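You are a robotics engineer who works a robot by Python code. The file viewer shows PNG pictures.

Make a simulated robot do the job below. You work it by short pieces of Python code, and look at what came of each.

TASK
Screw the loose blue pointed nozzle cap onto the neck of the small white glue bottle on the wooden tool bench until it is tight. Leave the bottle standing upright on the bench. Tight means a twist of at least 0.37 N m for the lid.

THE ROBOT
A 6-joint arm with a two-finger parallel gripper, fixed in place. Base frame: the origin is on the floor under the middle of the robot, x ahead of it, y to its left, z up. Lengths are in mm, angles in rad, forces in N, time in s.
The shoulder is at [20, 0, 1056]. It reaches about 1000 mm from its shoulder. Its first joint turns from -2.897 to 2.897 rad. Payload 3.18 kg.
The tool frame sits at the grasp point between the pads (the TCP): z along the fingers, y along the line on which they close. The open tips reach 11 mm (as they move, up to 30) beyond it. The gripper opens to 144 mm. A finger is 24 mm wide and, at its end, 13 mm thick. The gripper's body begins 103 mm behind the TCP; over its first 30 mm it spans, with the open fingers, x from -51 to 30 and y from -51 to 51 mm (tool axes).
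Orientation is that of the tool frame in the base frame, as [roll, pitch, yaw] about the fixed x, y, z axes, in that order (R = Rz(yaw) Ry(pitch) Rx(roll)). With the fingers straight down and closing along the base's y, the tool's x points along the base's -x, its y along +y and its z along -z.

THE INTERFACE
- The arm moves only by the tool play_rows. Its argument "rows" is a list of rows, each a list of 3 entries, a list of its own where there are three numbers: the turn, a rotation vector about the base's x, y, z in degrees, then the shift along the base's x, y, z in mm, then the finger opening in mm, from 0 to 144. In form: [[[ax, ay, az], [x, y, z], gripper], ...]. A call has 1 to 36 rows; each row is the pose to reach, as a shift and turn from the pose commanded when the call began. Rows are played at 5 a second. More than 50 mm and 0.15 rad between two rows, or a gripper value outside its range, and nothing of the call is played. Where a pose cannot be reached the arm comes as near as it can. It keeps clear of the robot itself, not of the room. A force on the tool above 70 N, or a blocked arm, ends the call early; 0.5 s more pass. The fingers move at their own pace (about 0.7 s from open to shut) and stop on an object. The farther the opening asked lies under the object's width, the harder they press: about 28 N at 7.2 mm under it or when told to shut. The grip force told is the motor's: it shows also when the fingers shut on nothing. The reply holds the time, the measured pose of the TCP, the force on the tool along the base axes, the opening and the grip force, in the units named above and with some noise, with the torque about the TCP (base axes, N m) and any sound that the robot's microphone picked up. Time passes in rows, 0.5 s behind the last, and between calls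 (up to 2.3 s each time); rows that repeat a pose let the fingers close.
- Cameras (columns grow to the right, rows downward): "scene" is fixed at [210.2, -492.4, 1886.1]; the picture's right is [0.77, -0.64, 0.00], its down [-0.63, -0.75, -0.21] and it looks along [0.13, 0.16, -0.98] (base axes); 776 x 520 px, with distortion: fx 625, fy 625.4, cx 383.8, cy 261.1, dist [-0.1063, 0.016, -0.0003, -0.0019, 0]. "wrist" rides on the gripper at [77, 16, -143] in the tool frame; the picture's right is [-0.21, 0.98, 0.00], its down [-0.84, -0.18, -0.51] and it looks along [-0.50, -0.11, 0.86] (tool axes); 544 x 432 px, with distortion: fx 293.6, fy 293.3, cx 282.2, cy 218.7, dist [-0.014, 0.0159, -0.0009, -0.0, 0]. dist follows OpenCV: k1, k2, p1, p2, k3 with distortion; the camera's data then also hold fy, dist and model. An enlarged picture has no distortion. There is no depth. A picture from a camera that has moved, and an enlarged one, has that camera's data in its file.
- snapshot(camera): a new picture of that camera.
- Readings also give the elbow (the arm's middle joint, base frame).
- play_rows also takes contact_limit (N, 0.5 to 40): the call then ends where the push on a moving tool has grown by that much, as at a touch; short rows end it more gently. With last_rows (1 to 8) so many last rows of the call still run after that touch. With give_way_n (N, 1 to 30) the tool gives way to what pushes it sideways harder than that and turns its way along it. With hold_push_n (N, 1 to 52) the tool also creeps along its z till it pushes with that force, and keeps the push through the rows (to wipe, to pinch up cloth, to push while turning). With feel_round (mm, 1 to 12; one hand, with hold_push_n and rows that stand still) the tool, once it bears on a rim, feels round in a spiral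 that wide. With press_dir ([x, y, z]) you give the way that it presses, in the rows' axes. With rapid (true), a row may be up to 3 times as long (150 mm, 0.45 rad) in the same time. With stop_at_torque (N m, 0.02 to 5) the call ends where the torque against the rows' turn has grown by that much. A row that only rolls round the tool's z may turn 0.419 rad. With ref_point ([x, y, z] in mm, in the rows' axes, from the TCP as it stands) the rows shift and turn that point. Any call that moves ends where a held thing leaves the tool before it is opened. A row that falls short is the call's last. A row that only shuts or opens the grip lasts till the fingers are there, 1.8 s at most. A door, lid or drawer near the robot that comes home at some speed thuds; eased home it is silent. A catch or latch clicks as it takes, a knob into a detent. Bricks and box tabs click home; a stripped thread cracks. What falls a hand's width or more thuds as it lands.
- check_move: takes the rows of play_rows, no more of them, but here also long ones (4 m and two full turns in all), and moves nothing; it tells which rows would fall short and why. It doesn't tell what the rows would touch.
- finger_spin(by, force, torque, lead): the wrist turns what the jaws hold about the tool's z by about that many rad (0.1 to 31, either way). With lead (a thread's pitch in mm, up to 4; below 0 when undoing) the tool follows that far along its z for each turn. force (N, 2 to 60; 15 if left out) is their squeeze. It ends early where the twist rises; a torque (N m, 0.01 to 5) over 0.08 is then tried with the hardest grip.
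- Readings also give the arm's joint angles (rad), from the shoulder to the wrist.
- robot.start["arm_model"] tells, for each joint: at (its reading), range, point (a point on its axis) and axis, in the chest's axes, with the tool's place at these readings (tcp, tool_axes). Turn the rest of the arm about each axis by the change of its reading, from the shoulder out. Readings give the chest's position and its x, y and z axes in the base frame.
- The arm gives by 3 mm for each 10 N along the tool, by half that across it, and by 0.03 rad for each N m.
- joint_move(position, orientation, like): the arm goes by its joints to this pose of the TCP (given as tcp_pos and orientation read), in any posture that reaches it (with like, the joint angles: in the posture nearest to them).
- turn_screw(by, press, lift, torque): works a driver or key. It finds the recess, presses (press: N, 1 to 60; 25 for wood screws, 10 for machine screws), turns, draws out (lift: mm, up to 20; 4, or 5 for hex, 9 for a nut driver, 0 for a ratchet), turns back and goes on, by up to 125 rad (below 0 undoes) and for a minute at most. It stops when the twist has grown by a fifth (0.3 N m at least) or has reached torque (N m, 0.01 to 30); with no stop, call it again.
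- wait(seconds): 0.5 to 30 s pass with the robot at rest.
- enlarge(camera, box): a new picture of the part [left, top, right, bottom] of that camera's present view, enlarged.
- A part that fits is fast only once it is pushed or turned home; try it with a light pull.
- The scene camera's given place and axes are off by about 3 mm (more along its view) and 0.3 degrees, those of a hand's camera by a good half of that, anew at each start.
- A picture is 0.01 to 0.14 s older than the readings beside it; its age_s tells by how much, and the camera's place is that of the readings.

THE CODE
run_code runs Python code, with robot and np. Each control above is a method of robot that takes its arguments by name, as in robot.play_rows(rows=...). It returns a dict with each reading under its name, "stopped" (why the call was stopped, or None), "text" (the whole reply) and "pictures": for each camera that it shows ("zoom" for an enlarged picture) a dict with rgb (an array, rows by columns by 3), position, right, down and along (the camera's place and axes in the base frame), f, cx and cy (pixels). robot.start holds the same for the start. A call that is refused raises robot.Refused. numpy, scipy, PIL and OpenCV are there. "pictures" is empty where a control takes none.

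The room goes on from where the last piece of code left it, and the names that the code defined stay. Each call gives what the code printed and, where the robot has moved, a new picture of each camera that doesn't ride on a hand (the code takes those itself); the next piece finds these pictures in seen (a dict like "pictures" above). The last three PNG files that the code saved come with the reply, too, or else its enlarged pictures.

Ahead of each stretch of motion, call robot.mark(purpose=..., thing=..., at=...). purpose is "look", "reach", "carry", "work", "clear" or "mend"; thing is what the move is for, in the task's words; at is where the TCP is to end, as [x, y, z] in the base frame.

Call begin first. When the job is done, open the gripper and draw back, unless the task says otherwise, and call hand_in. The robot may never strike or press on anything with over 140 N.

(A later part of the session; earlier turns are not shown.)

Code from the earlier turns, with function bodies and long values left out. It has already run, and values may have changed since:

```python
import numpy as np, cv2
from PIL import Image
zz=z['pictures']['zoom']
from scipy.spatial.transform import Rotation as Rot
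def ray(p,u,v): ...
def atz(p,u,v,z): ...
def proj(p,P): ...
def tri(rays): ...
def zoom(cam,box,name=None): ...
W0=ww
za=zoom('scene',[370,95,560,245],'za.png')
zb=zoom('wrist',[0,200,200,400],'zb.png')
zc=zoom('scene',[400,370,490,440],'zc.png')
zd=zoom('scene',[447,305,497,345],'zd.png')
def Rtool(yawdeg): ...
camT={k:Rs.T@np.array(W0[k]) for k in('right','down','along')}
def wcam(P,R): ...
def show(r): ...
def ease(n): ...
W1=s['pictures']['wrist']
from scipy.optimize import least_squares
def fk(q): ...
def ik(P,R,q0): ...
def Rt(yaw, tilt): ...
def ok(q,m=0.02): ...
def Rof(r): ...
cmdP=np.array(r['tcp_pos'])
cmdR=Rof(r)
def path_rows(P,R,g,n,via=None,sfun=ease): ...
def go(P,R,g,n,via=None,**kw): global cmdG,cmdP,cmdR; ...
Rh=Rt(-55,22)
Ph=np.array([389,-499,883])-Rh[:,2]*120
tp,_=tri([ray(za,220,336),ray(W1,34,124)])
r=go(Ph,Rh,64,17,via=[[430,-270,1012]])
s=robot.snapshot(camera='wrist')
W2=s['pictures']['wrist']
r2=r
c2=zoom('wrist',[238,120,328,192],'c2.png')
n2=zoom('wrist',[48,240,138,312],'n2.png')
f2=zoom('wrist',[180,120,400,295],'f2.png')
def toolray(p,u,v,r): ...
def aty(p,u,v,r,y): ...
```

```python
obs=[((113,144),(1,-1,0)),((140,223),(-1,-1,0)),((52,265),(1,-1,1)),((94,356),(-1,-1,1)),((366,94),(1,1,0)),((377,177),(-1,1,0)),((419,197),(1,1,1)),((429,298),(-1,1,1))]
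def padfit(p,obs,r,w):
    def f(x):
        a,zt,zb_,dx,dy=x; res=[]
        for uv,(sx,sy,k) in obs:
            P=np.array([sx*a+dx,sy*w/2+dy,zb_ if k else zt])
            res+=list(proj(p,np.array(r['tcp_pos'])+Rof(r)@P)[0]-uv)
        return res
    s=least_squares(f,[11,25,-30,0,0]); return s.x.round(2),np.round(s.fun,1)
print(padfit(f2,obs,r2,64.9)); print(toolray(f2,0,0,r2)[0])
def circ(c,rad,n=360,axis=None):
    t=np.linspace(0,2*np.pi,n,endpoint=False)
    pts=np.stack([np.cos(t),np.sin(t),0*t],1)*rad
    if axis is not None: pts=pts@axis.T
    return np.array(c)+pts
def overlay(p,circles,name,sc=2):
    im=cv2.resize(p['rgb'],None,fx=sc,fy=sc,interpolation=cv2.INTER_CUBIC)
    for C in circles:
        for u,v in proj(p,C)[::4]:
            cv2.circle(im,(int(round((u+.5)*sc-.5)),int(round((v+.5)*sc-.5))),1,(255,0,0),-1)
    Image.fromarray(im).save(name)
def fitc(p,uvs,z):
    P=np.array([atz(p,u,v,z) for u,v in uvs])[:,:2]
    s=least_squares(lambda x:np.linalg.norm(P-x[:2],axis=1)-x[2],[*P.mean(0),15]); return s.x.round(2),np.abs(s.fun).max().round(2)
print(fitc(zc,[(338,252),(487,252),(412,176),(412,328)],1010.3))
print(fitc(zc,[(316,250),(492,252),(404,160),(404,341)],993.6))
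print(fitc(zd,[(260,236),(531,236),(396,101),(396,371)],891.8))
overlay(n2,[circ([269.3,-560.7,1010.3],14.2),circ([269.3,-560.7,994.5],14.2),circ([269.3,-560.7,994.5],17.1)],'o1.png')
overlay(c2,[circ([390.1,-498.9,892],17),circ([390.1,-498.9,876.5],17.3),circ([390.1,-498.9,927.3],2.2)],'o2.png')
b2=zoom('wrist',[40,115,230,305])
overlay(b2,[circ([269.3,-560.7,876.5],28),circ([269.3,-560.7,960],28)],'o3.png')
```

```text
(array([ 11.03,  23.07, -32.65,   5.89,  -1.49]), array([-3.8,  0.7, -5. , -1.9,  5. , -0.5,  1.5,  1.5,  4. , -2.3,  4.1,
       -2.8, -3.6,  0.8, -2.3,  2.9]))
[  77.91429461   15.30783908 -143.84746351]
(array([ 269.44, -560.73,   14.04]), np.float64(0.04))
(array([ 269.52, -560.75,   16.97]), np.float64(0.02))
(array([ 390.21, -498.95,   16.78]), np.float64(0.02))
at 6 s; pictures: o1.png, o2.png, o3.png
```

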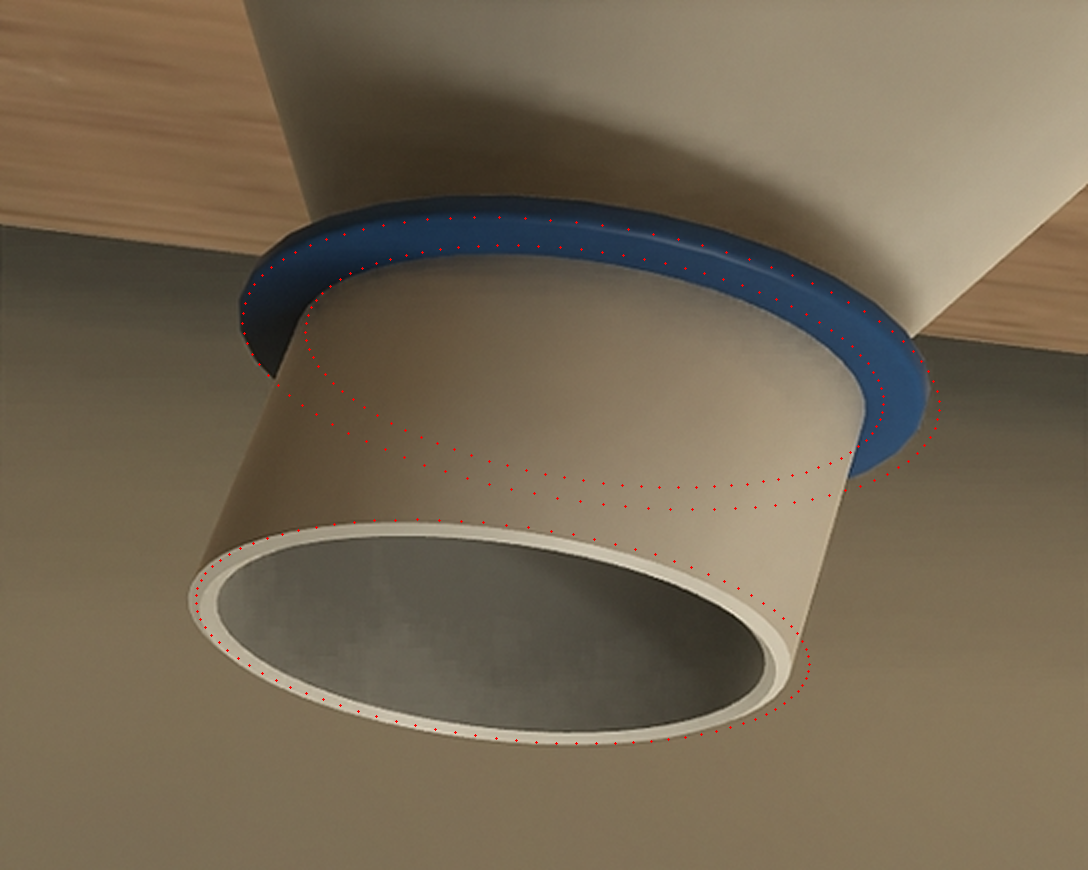

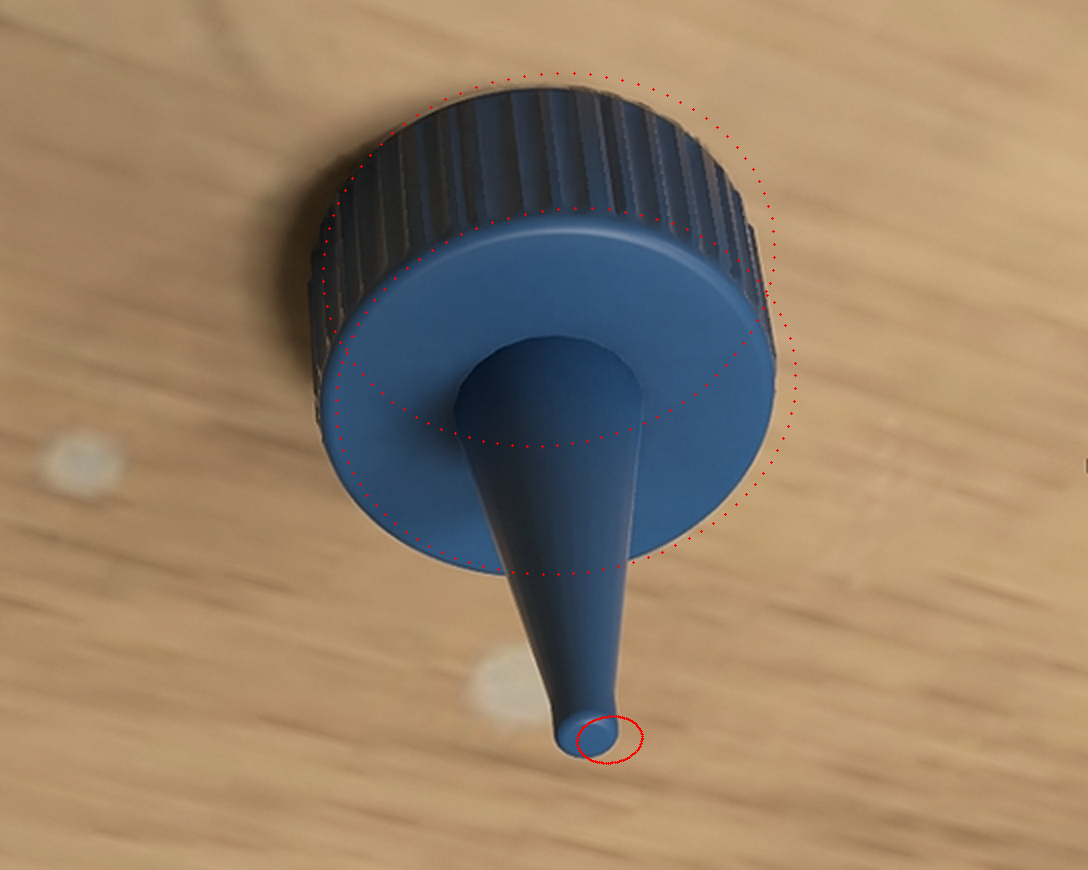

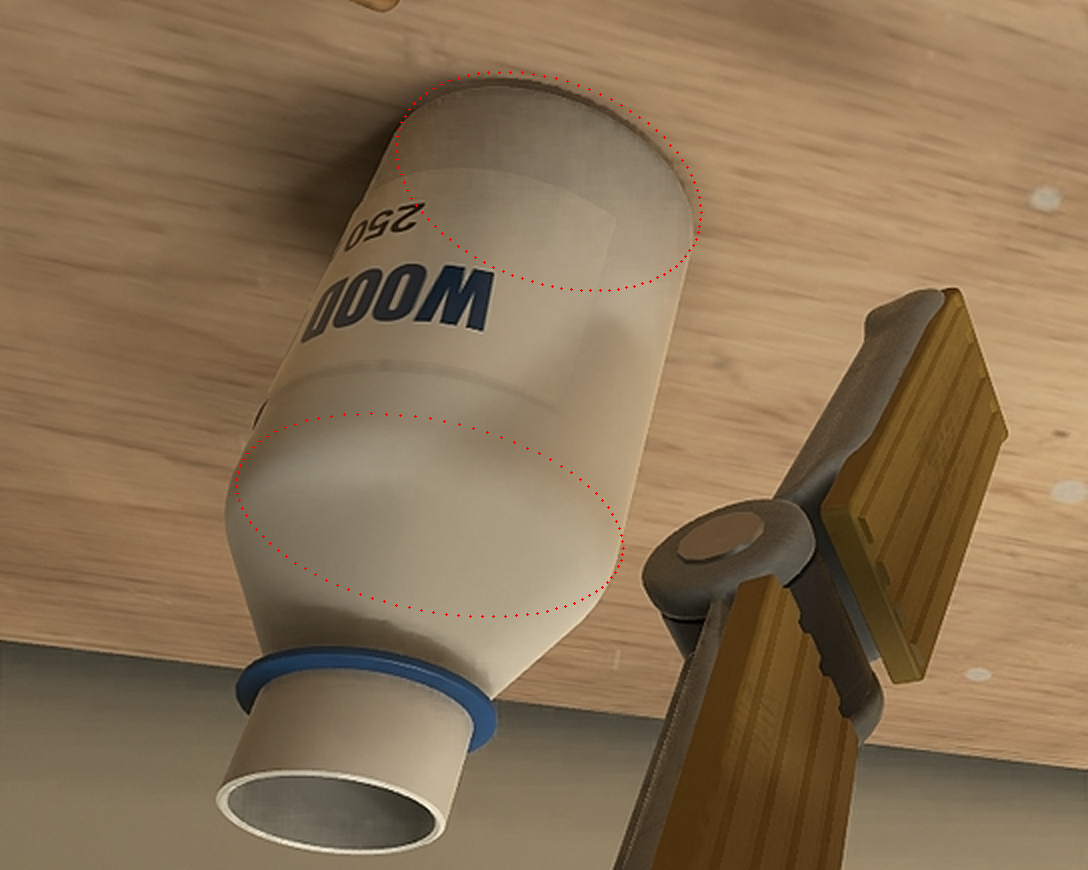

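```python
fl=zoom('wrist',[160,170,280,270],'fl.png'); fr=zoom('wrist',[290,148,410,248],'fr.png')
im=np.hstack([cv2.resize(W0['rgb'][190:310,80:200],None,fx=5,fy=5,interpolation=cv2.INTER_CUBIC),cv2.resize(W0['rgb'][140:260,380:500],None,fx=5,fy=5,interpolation=cv2.INTER_CUBIC)])
Image.fromarray(im).save('f0.png')
for i in range(4):
    s=robot.snapshot(camera='wrist'); print(s.keys(), s['pictures']['wrist']['position'],s['pictures']['wrist']['along'])
```

```text
dict_keys(['stopped', 'text', 'taken', 'pictures']) [ 304.7 -350.5 1097.6] [ 0.3618 -0.7033 -0.612 ]
dict_keys(['stopped', 'text', 'taken', 'pictures']) [ 304.7 -350.5 1097.6] [ 0.3618 -0.7033 -0.612 ]
dict_keys(['stopped', 'text', 'taken', 'pictures']) [ 304.7 -350.5 1097.6] [ 0.3618 -0.7033 -0.612 ]
dict_keys(['stopped', 'text', 'taken', 'pictures']) [ 304.7 -350.5 1097.6] [ 0.3618 -0.7033 -0.612 ]
at 6 s; pictures: fl.png, fr.png, f0.png
```

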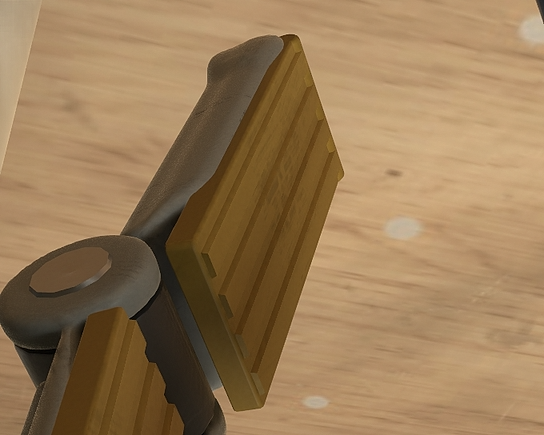

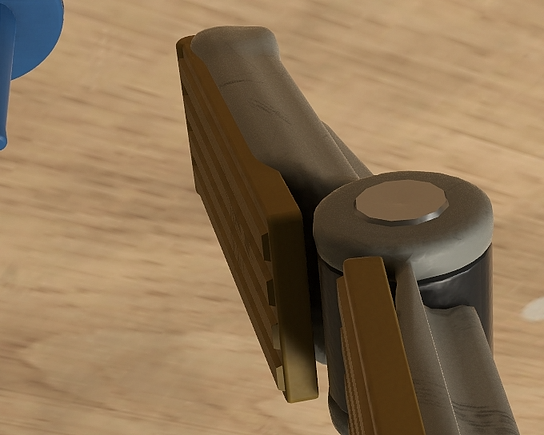

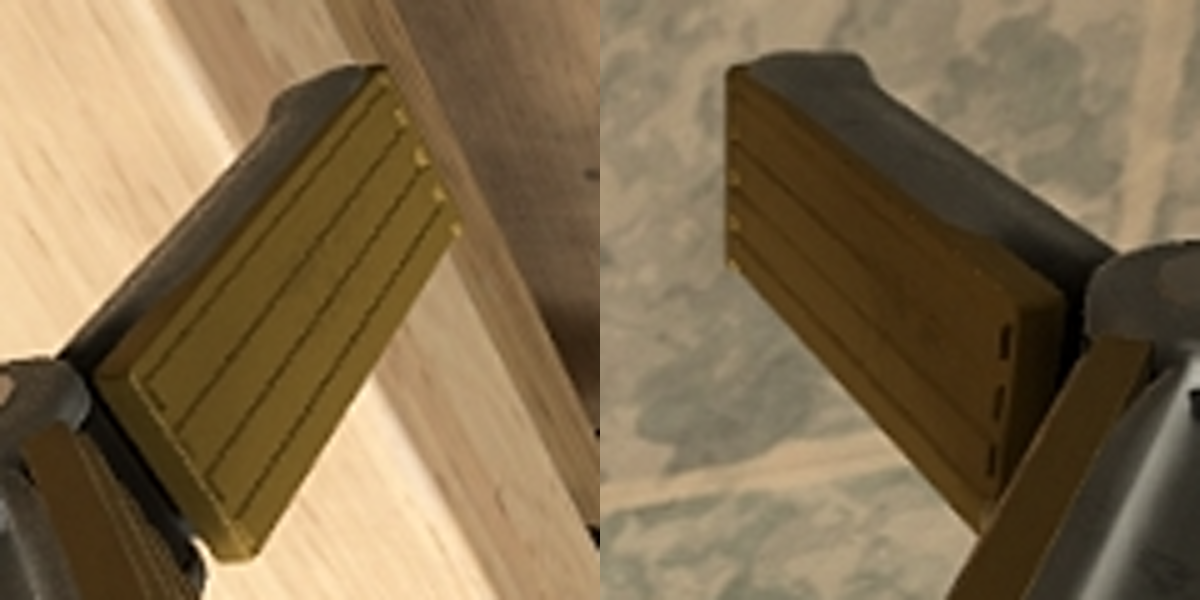

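```python
nom={'position':np.array([77.4,16.2,-143.4]),'right':camT['right'],'down':camT['down'],'along':camT['along']}
R2=Rof(r2)
for k in('right','down','along'): print(k,(R2.T@W2[k]).round(4),(Rof(r2).T@W2[k]).round(4),camT[k].round(4))
nom['right']=np.array([-0.2085,0.978,0]);nom['along']=np.array([-0.4955,-0.1057,0.8622]);nom['down']=np.cross(nom['along'],nom['right'])
def tcam(p):
    q={k:v for k,v in p.items()}; q.update(nom); return q
def u0(x,y):
    return ((x+.5)/5-.5+80,(y+.5)/5-.5+190) if x<600 else ((x-600+.5)/5-.5+380,(y+.5)/5-.5+140)
O=[(tcam(fl),(298,35),1,-1,0,0),(tcam(fl),(344,175),-1,-1,0,0),(tcam(fl),(190,243),1,-1,1,0),(tcam(fl),(263,408),-1,-1,1,0),
   (tcam(fr),(176,41),1,1,0,0),(tcam(fr),(196,190),-1,1,0,0),(tcam(fr),(267,217),1,1,1,0),(tcam(fr),(287,403),-1,1,1,0),
   (tcam(W0),u0(386,66),1,-1,0,1),(tcam(W0),u0(462,232),-1,-1,0,1),(tcam(W0),u0(130,375),1,-1,1,1),(tcam(W0),u0(255,558),-1,-1,1,1),
   (tcam(W0),u0(727,68),1,1,0,1),(tcam(W0),u0(727,265),-1,1,0,1),(tcam(W0),u0(1020,303),1,1,1,1)]
ws=[64.9,143.8]
def f(x):
    a,z0,z1,L,dx,dy,dw,tl=x; res=[]
    for p,uv,sx,sy,k,i in O:
        P=np.array([sx*a+dx,sy*(ws[i]+dw+tl*k)/2+dy,(z0,z1)[i]-L*k])
        res+=list((proj(p,P)[0]-uv)/p['f']*1000)
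    return res
for dw in (-2,0,2,4):
    s=least_squares(lambda x:f(np.insert(x,6,dw)),[11,25,11,60,0,0,0]); print(dw,s.x.round(2),np.std(s.fun).round(2))
s=least_squares(f,[11,25,11,60,0,0,0,0]); print(s.x.round(2),np.round(s.fun,1))
```

```text
right [-2.086e-01  9.780e-01 -3.000e-04] [-2.086e-01  9.780e-01 -3.000e-04] [-0.2086  0.978   0.0013]
down [-0.8417 -0.1797 -0.5093] [-0.8417 -0.1797 -0.5093] [-0.844  -0.1794 -0.5054]
along [-0.4982 -0.106   0.8606] [-0.4982 -0.106   0.8606] [-0.494  -0.1065  0.8628]
-2 [11.5  26.14  8.78 54.82  3.98 -0.97  4.29] 1.94
0 [11.7  29.03 10.97 55.9   2.91 -1.23  3.69] 1.33
2 [11.9  31.93 13.18 56.99  1.83 -1.5   3.1 ] 1.76
4 [12.11 34.86 15.39 58.07  0.74 -1.77  2.53] 2.73
[11.72 29.28 11.16 55.99  2.81 -1.25  0.17  3.64] [-1.3  1.  -1.2 -0.4  2.9 -1.3 -0.2  0.1 -0.   0.8  0.4  0.5  0.4  0.6
  0.5 -0.   0.3  1.1  1.4 -2.4 -1.8 -2.5 -0.5  3.  -0.3  2.3 -0.1 -1.1
 -0.5 -1.1]
at 6 s; pictures: none, as the robot has not moved
```

```python
BIAS=np.array([2.9,-1.2,0])
def fixcam(p):
    q=dict(p); A=np.stack([p['right'],p['down'],p['along']],1); B=np.stack([nom['right'],nom['down'],nom['along']],1)
    R=A@np.linalg.inv(B); q['position']=np.array(p['position'])-R@BIAS; q['R']=R; q['tcp']=np.array(p['position'])-R@nom['position']; return q
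cap=np.array([389.0,-499.6,891.8])-R2@BIAS; print(cap)
Rg=Rt(-55,25)
G=np.array([4,0,30.])   # tool point where the cap axis leaves the pad's end
Pg=np.array([cap[0],cap[1],cap[2]-10.3])-Rg@G
Pa=Pg-Rg[:,2]*16
print(Pg,Pa)
robot.mark(purpose='reach',thing='blue nozzle cap',at=[float(x) for x in Pg])
r=go(Pa,Rg,52,7); r3=r
W3=fixcam(robot.snapshot(camera='wrist')['pictures']['wrist'])
Image.fromarray(W3['rgb']).resize((1088,864),Image.LANCZOS).save('w3.png')
c3=fixcam(zoom('wrist',[215,125,345,229]))
overlay(c3,[circ(cap,16.8),circ(cap-[0,0,14.7],17.1),circ(cap+[0,0,35.3],2.2)],'o2.png')
```

```text
[ 391.52498822 -501.1170244   892.88308423]
[ 386.33221909 -493.70098151  911.46279089] [ 382.45375706 -488.1619637   925.96371548]
time: 7.6
tcp_pos: [380.7, -486.3, 924.9]
orientation: [-3.136, 0.432, 2.182]
wrist_force: [0.3, -0.5, -0.1]
moment: [0.01, 0.0, 0.03]
gripper_width: 52.1
grip_force: 0.1
joint angles: [0.923, 0.524, 0.0, 1.836, -0.058, 0.349, 0.087]
elbow: [159.9, -183.3, 1377.4]
joints allow a turn about the tool's z of: [2.967, -2.967]
chest position: [1.0, -0.3, 1057.4]
chest axes: [[1.0, 0.0, 0.0], [0.0, 1.0, 0.0], [0.0, 0.0, 1.0]]
err [-1.8  1.9 -1.1] [ 0.04  0.38 -0.12]
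at 8 s; pictures: scene, w3.png, o2.png
```

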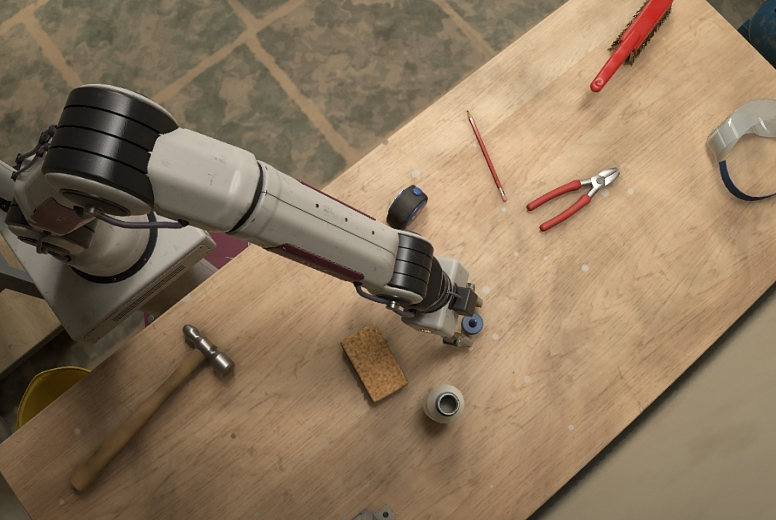

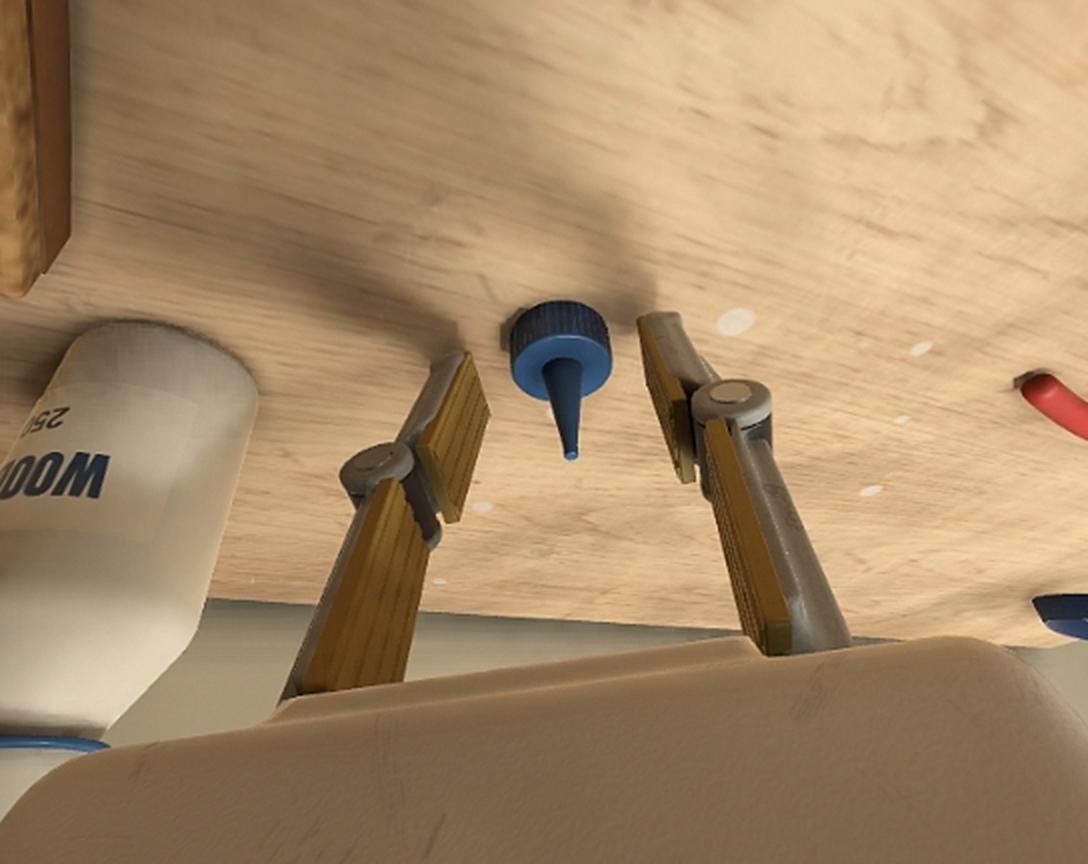

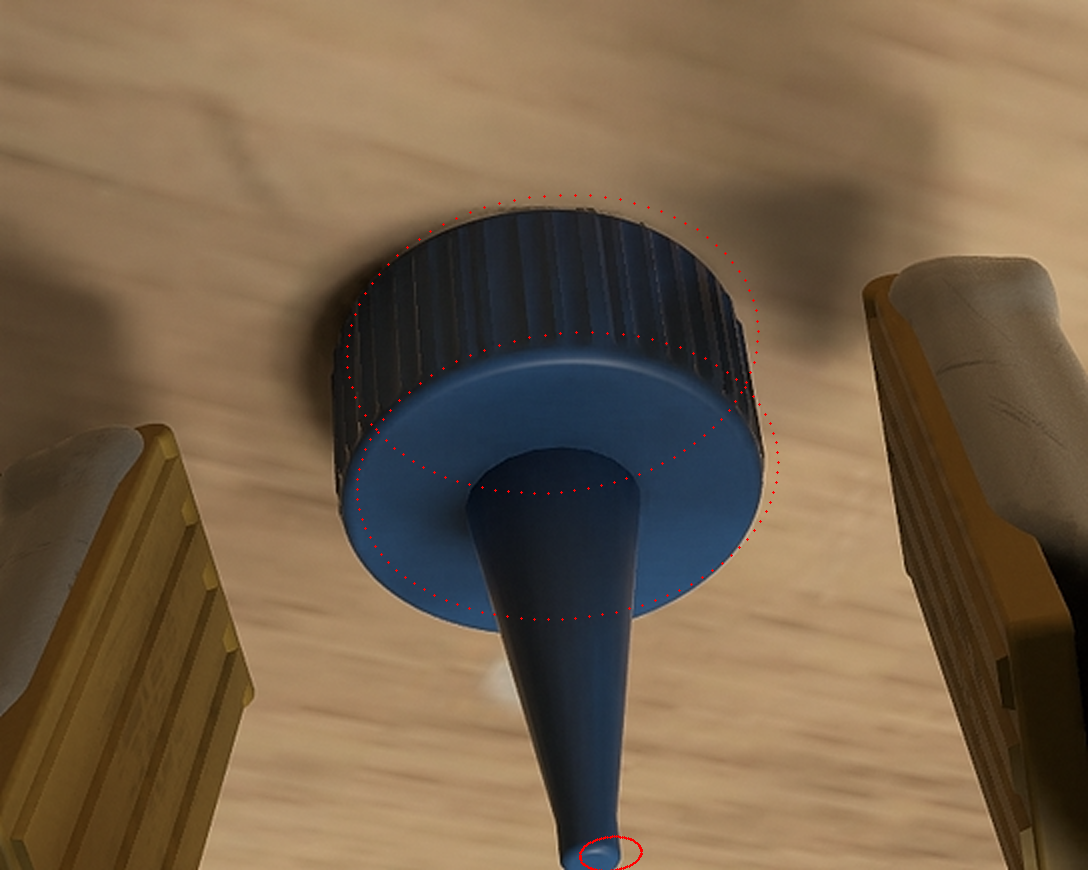

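```python
from scipy.ndimage import map_coordinates, gaussian_filter
def edgefit(p,model,x0,search=(10,5,3),prior=None,sig=1.0):
    # model(x)-> list of (Nx3 polyline)
    img=np.stack([gaussian_filter(p['rgb'][...,i].astype(float),sig) for i in range(3)])
    x=np.array(x0,float)
    for S in search:
        T=[];N=[];Wt=[]
        for C in model(x):
            uv=proj(p,C); t=np.gradient(uv,axis=0); n=np.stack([t[:,1],-t[:,0]],1); n/=np.linalg.norm(n,axis=1)[:,None]
            d=np.arange(-S,S+.01,.25)
            pts=uv[:,None]+n[:,None]*d[None,:,None]
            val=np.stack([map_coordinates(c,[pts[...,1],pts[...,0]],order=1,mode='nearest') for c in img])
            g=np.linalg.norm(np.gradient(val,axis=2),axis=0); g=gaussian_filter(g,(0,2))
            k=g.argmax(1); T.append(pts[np.arange(len(k)),k]); N.append(n); Wt.append((g.max(1)>0.5)&(k>0)&(k<len(d)-1))
        T=np.vstack(T);N=np.vstack(N);Wt=np.concatenate(Wt)
        def f(y):
            res=(((proj(p,np.vstack(model(y)))-T)*N).sum(1))*Wt
            return np.r_[res,prior(y)] if prior else res
        s=least_squares(f,x,loss='soft_l1',f_scale=0.5); x=s.x
    return x,np.median(np.abs(s.fun[:len(Wt)][Wt])),Wt.mean()
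def arc(c,rad,a0,a1,n=40,M=np.eye(3)):
    t=np.radians(np.linspace(a0,a1,n)); return np.array(c)+np.stack([np.cos(t),np.sin(t),0*t],1)@M.T*rad
def azto(p,c): d=np.array(p['position'])-np.array(c); return np.degrees(np.arctan2(d[1],d[0]))
def capmodel(p,c0):
    a=azto(p,c0)
    return lambda x:[arc(x[:3],16.8,a+100,a+155),arc(x[:3],16.8,a-155,a-100),arc(x[:3]-[0,0,x[3]],16.8,a-50,a+60)]
def ov(p,curves,name):
    im=cv2.resize(p['rgb'],None,fx=2,fy=2,interpolation=cv2.INTER_CUBIC)
    for C in curves:
        for u,v in proj(p,C): cv2.circle(im,(int(round(u*2+.5)),int(round(v*2+.5))),1,(255,0,0),-1)
    Image.fromarray(im).save(name)
c3b=fixcam(zoom('wrist',[225,143,335,233]))
x3,e,w_=edgefit(c3b,capmodel(c3b,cap),[*(cap+[-1,-.7,1]),14.7]); print(x3,e,w_)
c2f=fixcam(c2)
x2,e,w_=edgefit(c2f,capmodel(c2f,cap),[*cap,14.7]); print(x2,e,w_)
ov(c3b,capmodel(c3b,cap)(x3)+[arc(x3[:3]+[0,0,35.3],2.2,0,360)],'o1.png')
print('tool frame',c3b['R'].T@(x3[:3]-c3b['tcp']), c3b['tcp'],Rot.from_matrix(c3b['R']@Rg.T).as_rotvec(degrees=True))
print('wanted',Rg.T@(cap-Pg))
W2f=fixcam(W2)
print(W2f['tcp']-Ph,Rot.from_matrix(W2f['R']@Rh.T).as_rotvec(degrees=True))
for a,b in [((698,275),(735,321)),((844,301),(921,348)),((825,437),(871,491)),((500,445),(483,507))]:
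    print(tri([ray(W2f,a[0]/2-.25,a[1]/2-.25),ray(W3,b[0]/2-.25,b[1]/2-.25)]))
```

```text
[ 391.03100698 -503.09097751  893.126996     15.58007654] 0.02277575380512018 0.9833333333333333
[ 391.65645867 -501.50582597  892.81304934   15.31964461] 0.029011815338240262 0.95
tool frame [-3.64444068 -0.05699752 37.48271315] [ 380.29957557 -487.33089794  925.60391236] [-0.02034041  0.26777387 -0.18297772]
wanted [-3.52968096e-01  2.67836898e-15  2.06650298e+01]
[ 0.12915392 -0.70007365 -0.33724591] [-0.12659177 -0.03104115 -0.0604918 ]
(array([ 447.10812901, -474.83757871,  877.52264602]), [np.float64(0.752548871765344), np.float64(0.7525488717651042)])
(array([ 525.43452265, -461.37655394,  878.36271646]), [np.float64(0.5182770056498492), np.float64(0.5182770056498878)])
(array([ 596.21179224, -550.77353749,  880.30347482]), [np.float64(0.9635291414496681), np.float64(0.9635291414496425)])
(array([ 400.41105175, -620.20488987,  881.59761329]), [np.float64(0.3329437320828506), np.float64(0.3329437320828906)])
at 8 s; pictures: o1.png
```

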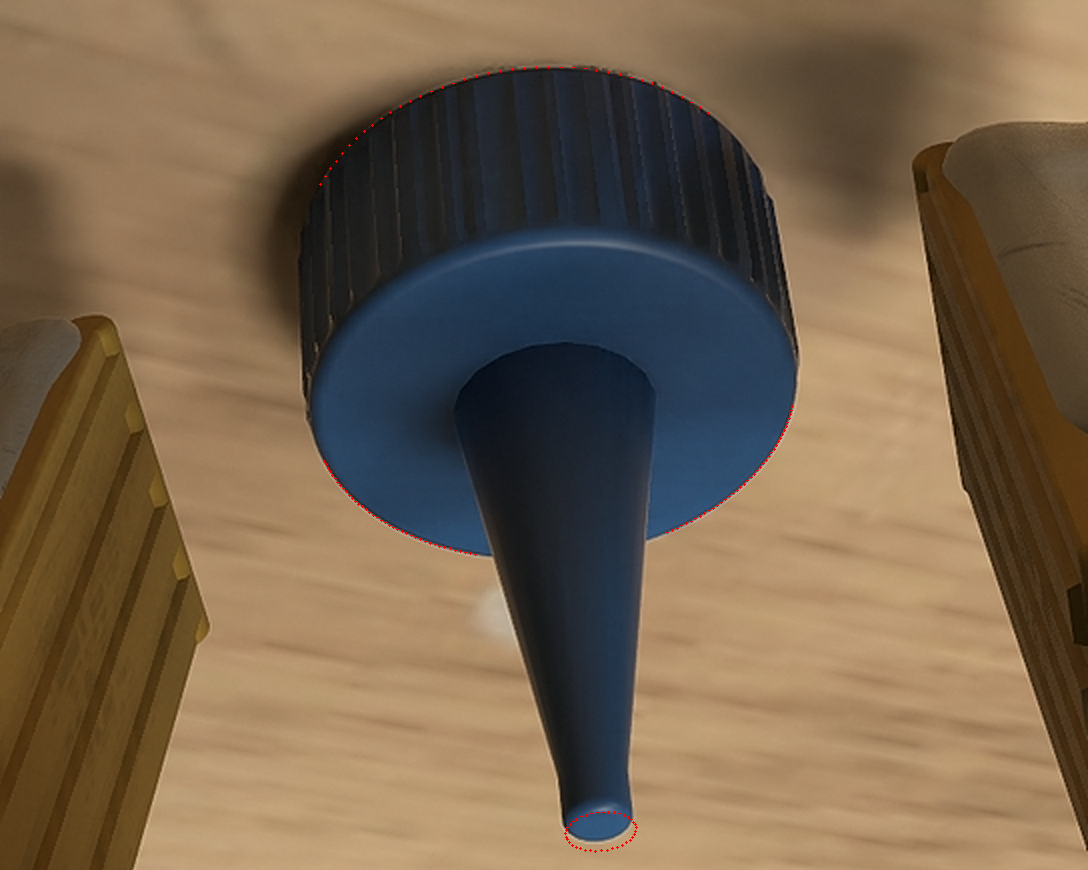

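```python
Pg=cmdP+Rg@np.array([-3.0,0,16.8])
rows=path_rows(Pg,Rg,44,4)
rows.append([rows[-1][0],rows[-1][1],24.])
robot.mark(purpose='reach',thing='blue nozzle cap',at=[float(x) for x in Pg])
r=robot.play_rows(rows=rows); show(r); r4=r
cmdP=Pg.copy();cmdG=24.
print(np.array(r['tcp_pos'])-cmdP)
c4=fixcam(zoom('wrist',[215,143,345,247]))
x4,e,w_=edgefit(c4,capmodel(c4,cap),x3); print(x4,e,w_)
ov(c4,capmodel(c4,cap)(x4)+[arc(x4[:3]+[0,0,34.6],2.2,0,360)],'o1.png')
print('tool frame',c4['R'].T@(x4[:3]-c4['tcp']), c4['tcp']-cmdP,Rot.from_matrix(c4['R']@Rg.T).as_rotvec(degrees=True))
```

```text
time: 9.4
tcp_pos: [385.7, -495.6, 912.0]
orientation: [-3.141, 0.435, 2.18]
wrist_force: [-1.5, -0.2, 2.4]
moment: [0.01, 0.01, -0.02]
gripper_width: 33.1
grip_force: 23.8
joint angles: [0.929, 0.564, 0.0, 1.808, -0.042, 0.339, 0.072]
elbow: [163.4, -194.3, 1369.5]
joints allow a turn about the tool's z of: [2.967, -2.967]
chest position: [1.0, -0.3, 1057.4]
chest axes: [[1.0, 0.0, 0.0], [0.0, 1.0, 0.0], [0.0, 0.0, 1.0]]
[-2.38565256  0.60514403 -0.00559945]
[ 390.76425735 -503.09140784  891.74801521   15.62322755] 0.01910364585532127 0.9916666666666667
tool frame [-0.059026   -0.20281738 21.96992853] [-2.48680842  0.82778873 -0.34211733] [ 0.17498684  0.03782053 -0.08164694]
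at 9 s; pictures: scene, o1.png
```

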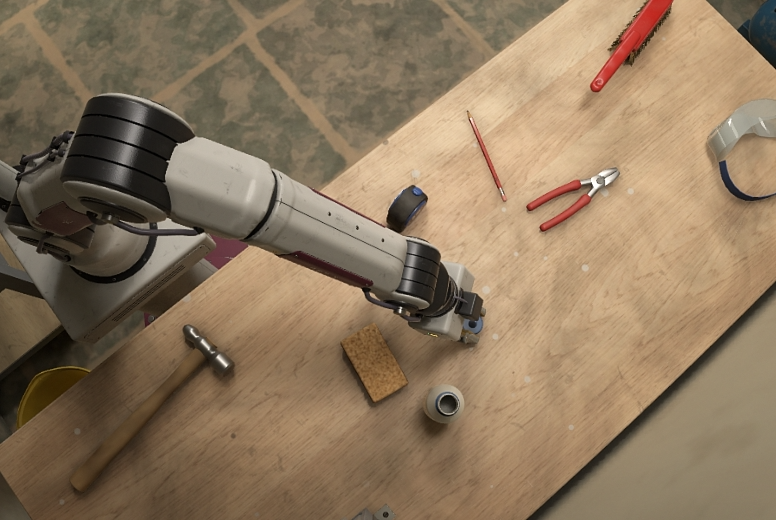

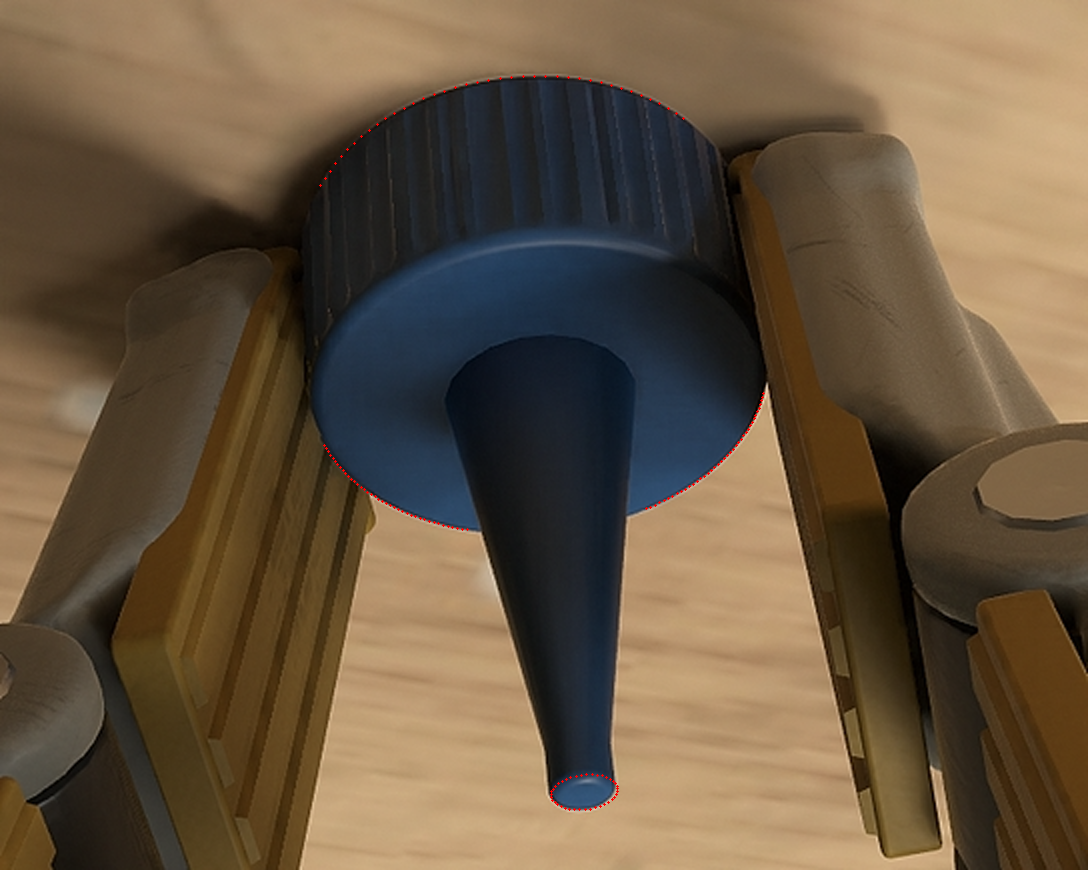

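```python
n2f=fixcam(n2)
def neckmodel(p,c0):
    a=azto(p,c0)
    return lambda x:[arc(x[:3],14.04,a+100,a+260),arc(x[:3],13.7,a-50,a+50)]
neck0=np.array([271.0,-562.0,1011.4])
xn,e,w_=edgefit(n2f,neckmodel(n2f,neck0),neck0,search=(3,2,2)); print(xn,e,w_)
ov(n2f,neckmodel(n2f,neck0)(xn),'o1.png')
CT=np.array([-0.06,-0.2,22.0])
def pose(captop,yaw,tilt=25): R=Rt(yaw,tilt); return np.array(captop)-R@CT,R
for h in (1037,1022,1013):
  for yaw in (-18,-21,-24,-27,-30,-105,-108,-111,-114):
    P,R=pose([271,-562.5,h],yaw); q,c=ik(P,R,r['joint angles']); print(h,yaw,q.round(3))
Pt,Rn=pose([271,-562.5,1037],-30)
via=[cmdP+[-5,8,110],[Pt[0]+85,Pt[1]+55,Pt[2]+18]]
rows=path_rows(Pt,Rn,24,13,via); print(robot.check_move(rows=rows)['text'])
for row in rows:
    R=Rot.from_rotvec(row[0],degrees=True).as_matrix()@cmdR; c=cmdP+row[1]+R@CT
    print(round(np.linalg.norm(c[:2]-neck0[:2]),1),round(c[2]-15.5-1011.4,1))
```

```text
[ 271.50730962 -559.96923853 1012.36905507] 0.2503993643693808 0.8875
1037 -18 [ 1.32   0.478  0.     1.478  0.442  0.988 -1.215]
1037 -21 [ 1.314  0.465  0.     1.5    0.433  0.957 -1.16 ]
1037 -24 [ 1.306  0.452  0.     1.521  0.422  0.927 -1.102]
1037 -27 [ 1.298  0.44   0.     1.541  0.409  0.897 -1.042]
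1037 -30 [ 1.29   0.429  0.     1.559  0.394  0.869 -0.979]
1037 -105 [ 1.006  0.441  0.     1.54  -0.409  0.897  1.042]
1037 -108 [ 0.998  0.453  0.     1.52  -0.422  0.927  1.102]
1037 -111 [ 0.991  0.465  0.     1.499 -0.433  0.957  1.159]
1037 -114 [ 0.984  0.479  0.     1.477 -0.442  0.988  1.215]
1022 -18 [ 1.32   0.49   0.     1.505  0.453  0.953 -1.236]
1022 -21 [ 1.314  0.477  0.     1.527  0.445  0.922 -1.18 ]
1022 -24 [ 1.306  0.464  0.     1.548  0.435  0.891 -1.123]
1022 -27 [ 1.298  0.452  0.     1.567  0.422  0.862 -1.063]
1022 -30 [ 1.29   0.441  0.     1.586  0.407  0.833 -0.999]
1022 -105 [ 1.006  0.453  0.     1.567 -0.422  0.862  1.062]
1022 -108 [ 0.998  0.465  0.     1.547 -0.435  0.891  1.122]
1022 -111 [ 0.991  0.477  0.     1.526 -0.445  0.922  1.18 ]
1022 -114 [ 0.984  0.49   0.     1.504 -0.453  0.953  1.235]
1013 -18 [ 1.32   0.497  0.     1.521  0.461  0.933 -1.248]
1013 -21 [ 1.314  0.484  0.     1.543  0.453  0.901 -1.193]
1013 -24 [ 1.306  0.472  0.     1.563  0.443  0.87  -1.135]
1013 -27 [ 1.298  0.46   0.     1.583  0.431  0.841 -1.075]
1013 -30 [ 1.29   0.449  0.     1.601  0.416  0.812 -1.012]
1013 -105 [ 1.006  0.461  0.     1.582 -0.43   0.841  1.075]
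1013 -108 [ 0.998  0.472  0.     1.563 -0.443  0.871  1.135]
1013 -111 [ 0.991  0.485  0.     1.542 -0.453  0.901  1.192]
1013 -114 [ 0.984  0.498  0.     1.52  -0.46   0.933  1.247]
every row is in reach
135.3 -129.3
135.0 -114.5
133.4 -93.4
129.7 -69.2
122.8 -45.1
112.1 -23.5
97.3 -6.5
78.8 5.3
58.0 11.6
36.9 13.5
18.1 12.7
4.7 10.9
0.5 10.1
at 9 s; pictures: scene, o1.png
```

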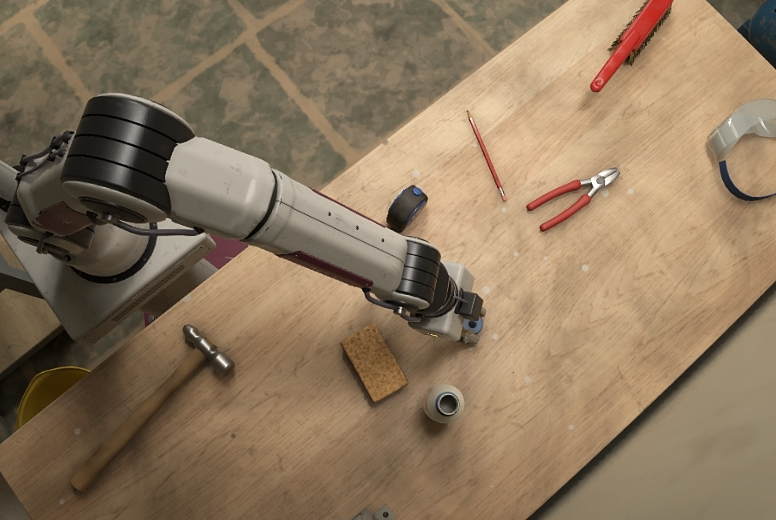

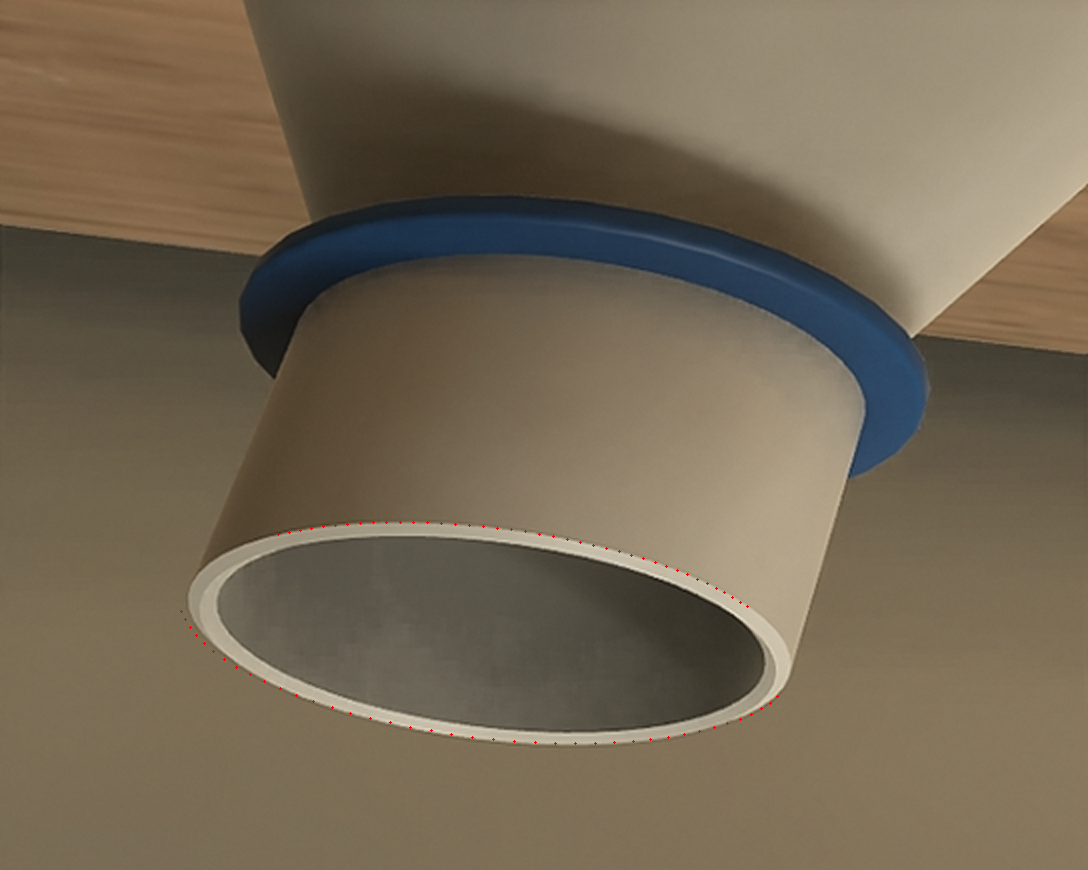

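```python
Pt,Rn=pose([271.5,-562.5,1039],-27)
via=[cmdP+[-5,8,110],[Pt[0]+85,Pt[1]+55,Pt[2]+16]]
robot.mark(purpose='carry',thing='blue nozzle cap',at=[float(x) for x in Pt-[0,0,20]])
r=go(Pt,Rn,24,13,via); r5=r
W5=fixcam(robot.snapshot(camera='wrist')['pictures']['wrist'])
Image.fromarray(W5['rgb']).resize((1088,864),Image.LANCZOS).save('w5.png')
c5=fixcam(zoom('wrist',[200,112,360,240]))
ov(c5,[],'o1.png')
```

```text
time: 12.4
tcp_pos: [262.2, -557.2, 1057.2]
orientation: [-3.136, 0.435, 2.674]
wrist_force: [-0.2, 0.5, -0.5]
moment: [-0.02, -0.01, 0.01]
gripper_width: 33.1
grip_force: 23.4
joint angles: [1.295, 0.436, 0.0, 1.541, 0.403, 0.895, -1.038]
elbow: [74.9, -191.4, 1399.1]
joints allow a turn about the tool's z of: [4.014, -1.92]
chest position: [1.0, -0.3, 1057.4]
chest axes: [[1.0, 0.0, 0.0], [0.0, 1.0, 0.0], [0.0, 0.0, 1.0]]
err [-1.1  0.9 -1.7] [-0.22  0.2   0.07]
at 12 s; pictures: scene, w5.png, o1.png
```

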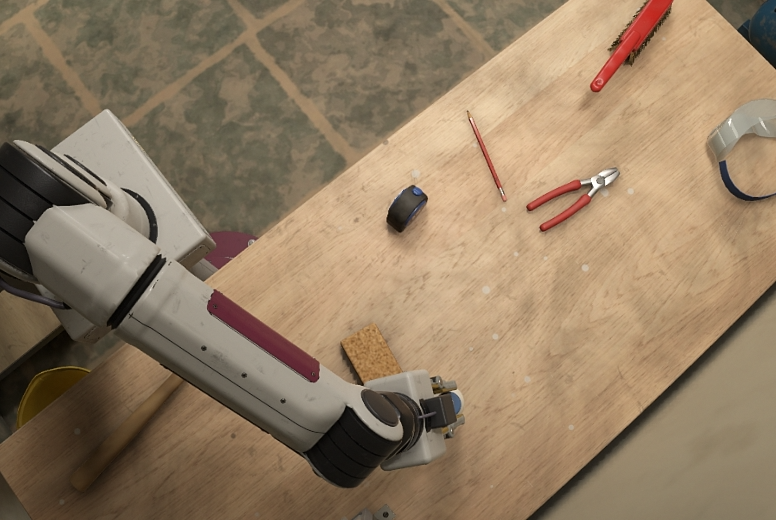

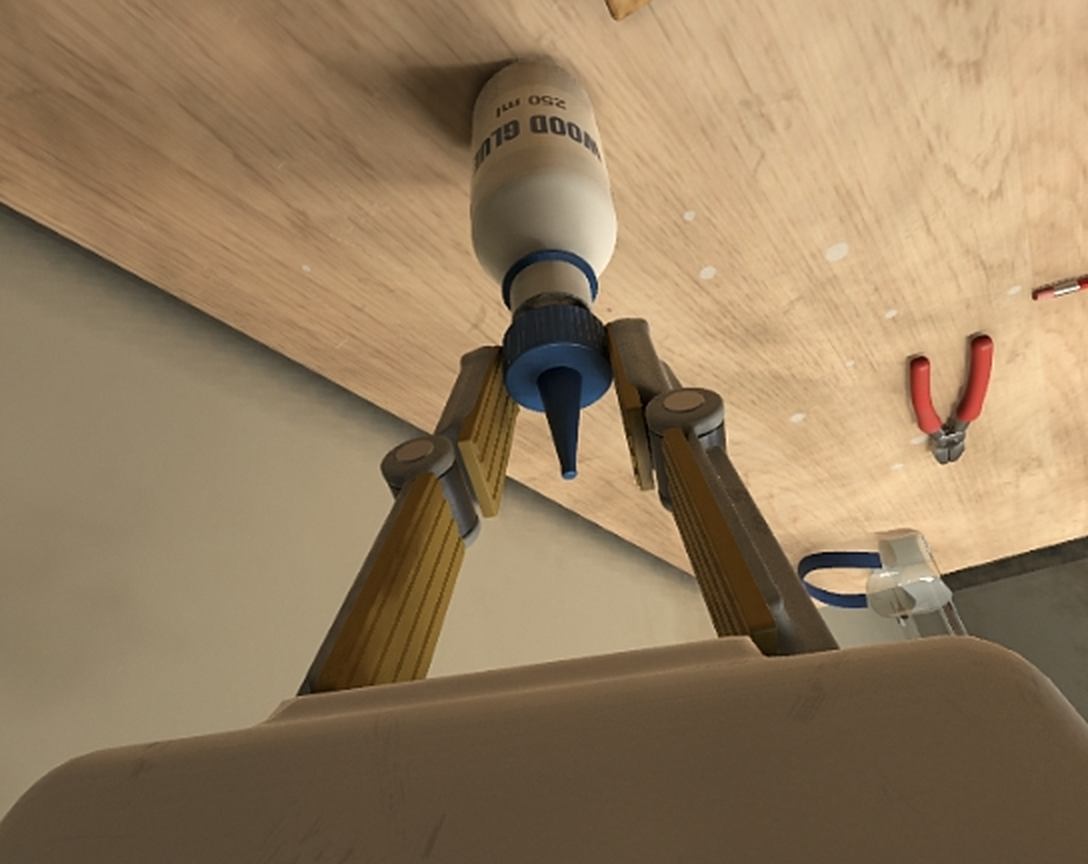

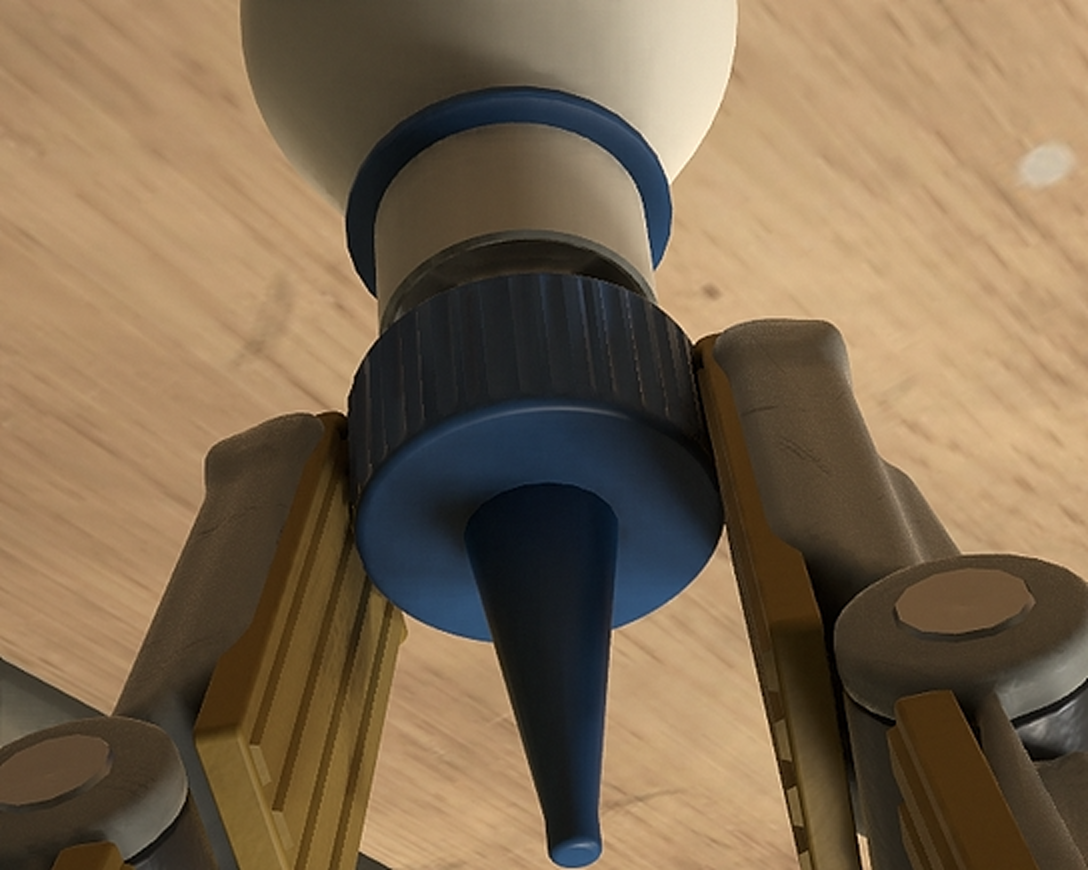

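```python
xs,e,w_=edgefit(zc,lambda x:[arc([x[0],x[1],994.5],x[2],0,360,120)],[269.5,-560.7,17],search=(3,2)); print('collar scene',xs,e)
RC=xs[2]
xs,e,w_=edgefit(zd,lambda x:[arc([x[0],x[1],892.5],x[2],-85,85,120)],[390.1,-498.95,16.8],search=(4,3)); print('cap scene',xs,e)
xs,e,w_=edgefit(zc,lambda x:[arc([x[0],x[1],1011],x[2],-130,30,120)],[269.4,-560.7,14.04],search=(2,2)); print('neck scene',xs,e)
c5=fixcam(zoom('wrist',[222,120,332,208]))
def colmodel(p,c0):
    a=azto(p,c0)
    return lambda x:[arc(x[:3],RC-.05,a+92,a+110,15),arc(x[:3],RC-.05,a-110,a-92,15),arc(x[:3]-[0,0,x[3]],RC-.05,a-80,a+80,80),arc(x[:3],x[4],a-75,a+75,60)]
col0=np.array([271.3,-562,995.5])
pr=lambda x:[(x[3]-1.5)*1,(x[4]-14)*1]
xc,e,w_=edgefit(c5,colmodel(c5,col0),[*col0,1.5,14],search=(8,5,3,2),prior=pr); print('collar',xc,e,w_)
xc2,e,w_=edgefit(n2f,colmodel(n2f,col0),[*col0,1.5,14],search=(5,3,2),prior=pr); print('collar view 2',xc2,e,w_)
c0=c5['tcp']+c5['R']@CT
x5,e,w_=edgefit(c5,capmodel(c5,c0),[*c0,15.6],search=(3,2)); print('cap',x5,e,w_,c5['R'].T@(x5[:3]-c5['tcp']))
print(tri([(c5['position'],(xc[:3]-c5['position'])/np.linalg.norm(xc[:3]-c5['position'])),(n2f['position'],(xc2[:3]-n2f['position'])/np.linalg.norm(xc2[:3]-n2f['position']))]))
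ov(c5,colmodel(c5,col0)(xc)+capmodel(c5,c0)(x5)+[arc(xc[:3]+[0,0,15.6],14,0,360,90)],'o1.png')
b5=fixcam(zoom('wrist',[140,20,420,244]))
ov(b5,[arc([xc[0],xc[1],878],28,0,360,90),arc(x5[:3]+[0,0,34.6],2.2,0,360)],'o2.png')
l5=fixcam(zoom('wrist',[210,20,340,124],'l5.png'))
```

```text
collar scene [ 269.33707054 -560.52120159   17.03165763] 0.23190577034024146
cap scene [ 389.83052863 -498.90978193   16.92943649] 0.22422780623237012
neck scene [ 269.36755517 -560.57965213   14.06413725] 0.012052976374545232
collar [ 272.80225392 -563.37369941  993.13032723    1.84399186   14.07594113] 0.25092536508214536 1.0
collar view 2 [ 270.80303814 -564.89264075  994.02754798    1.19792674   13.60429127] 0.23691055490944873 0.7176470588235294
cap [ 270.26850274 -561.6387141  1036.91339925   15.68248917] 0.2324252543326498 0.925 [-0.0572758  -0.22438148 21.93840937]
(array([ 271.24442834, -562.30380003,  995.2984699 ]), [np.float64(0.0021950656184380173), np.float64(0.002195065618433195)])
at 12 s; pictures: o1.png, o2.png, l5.png
```

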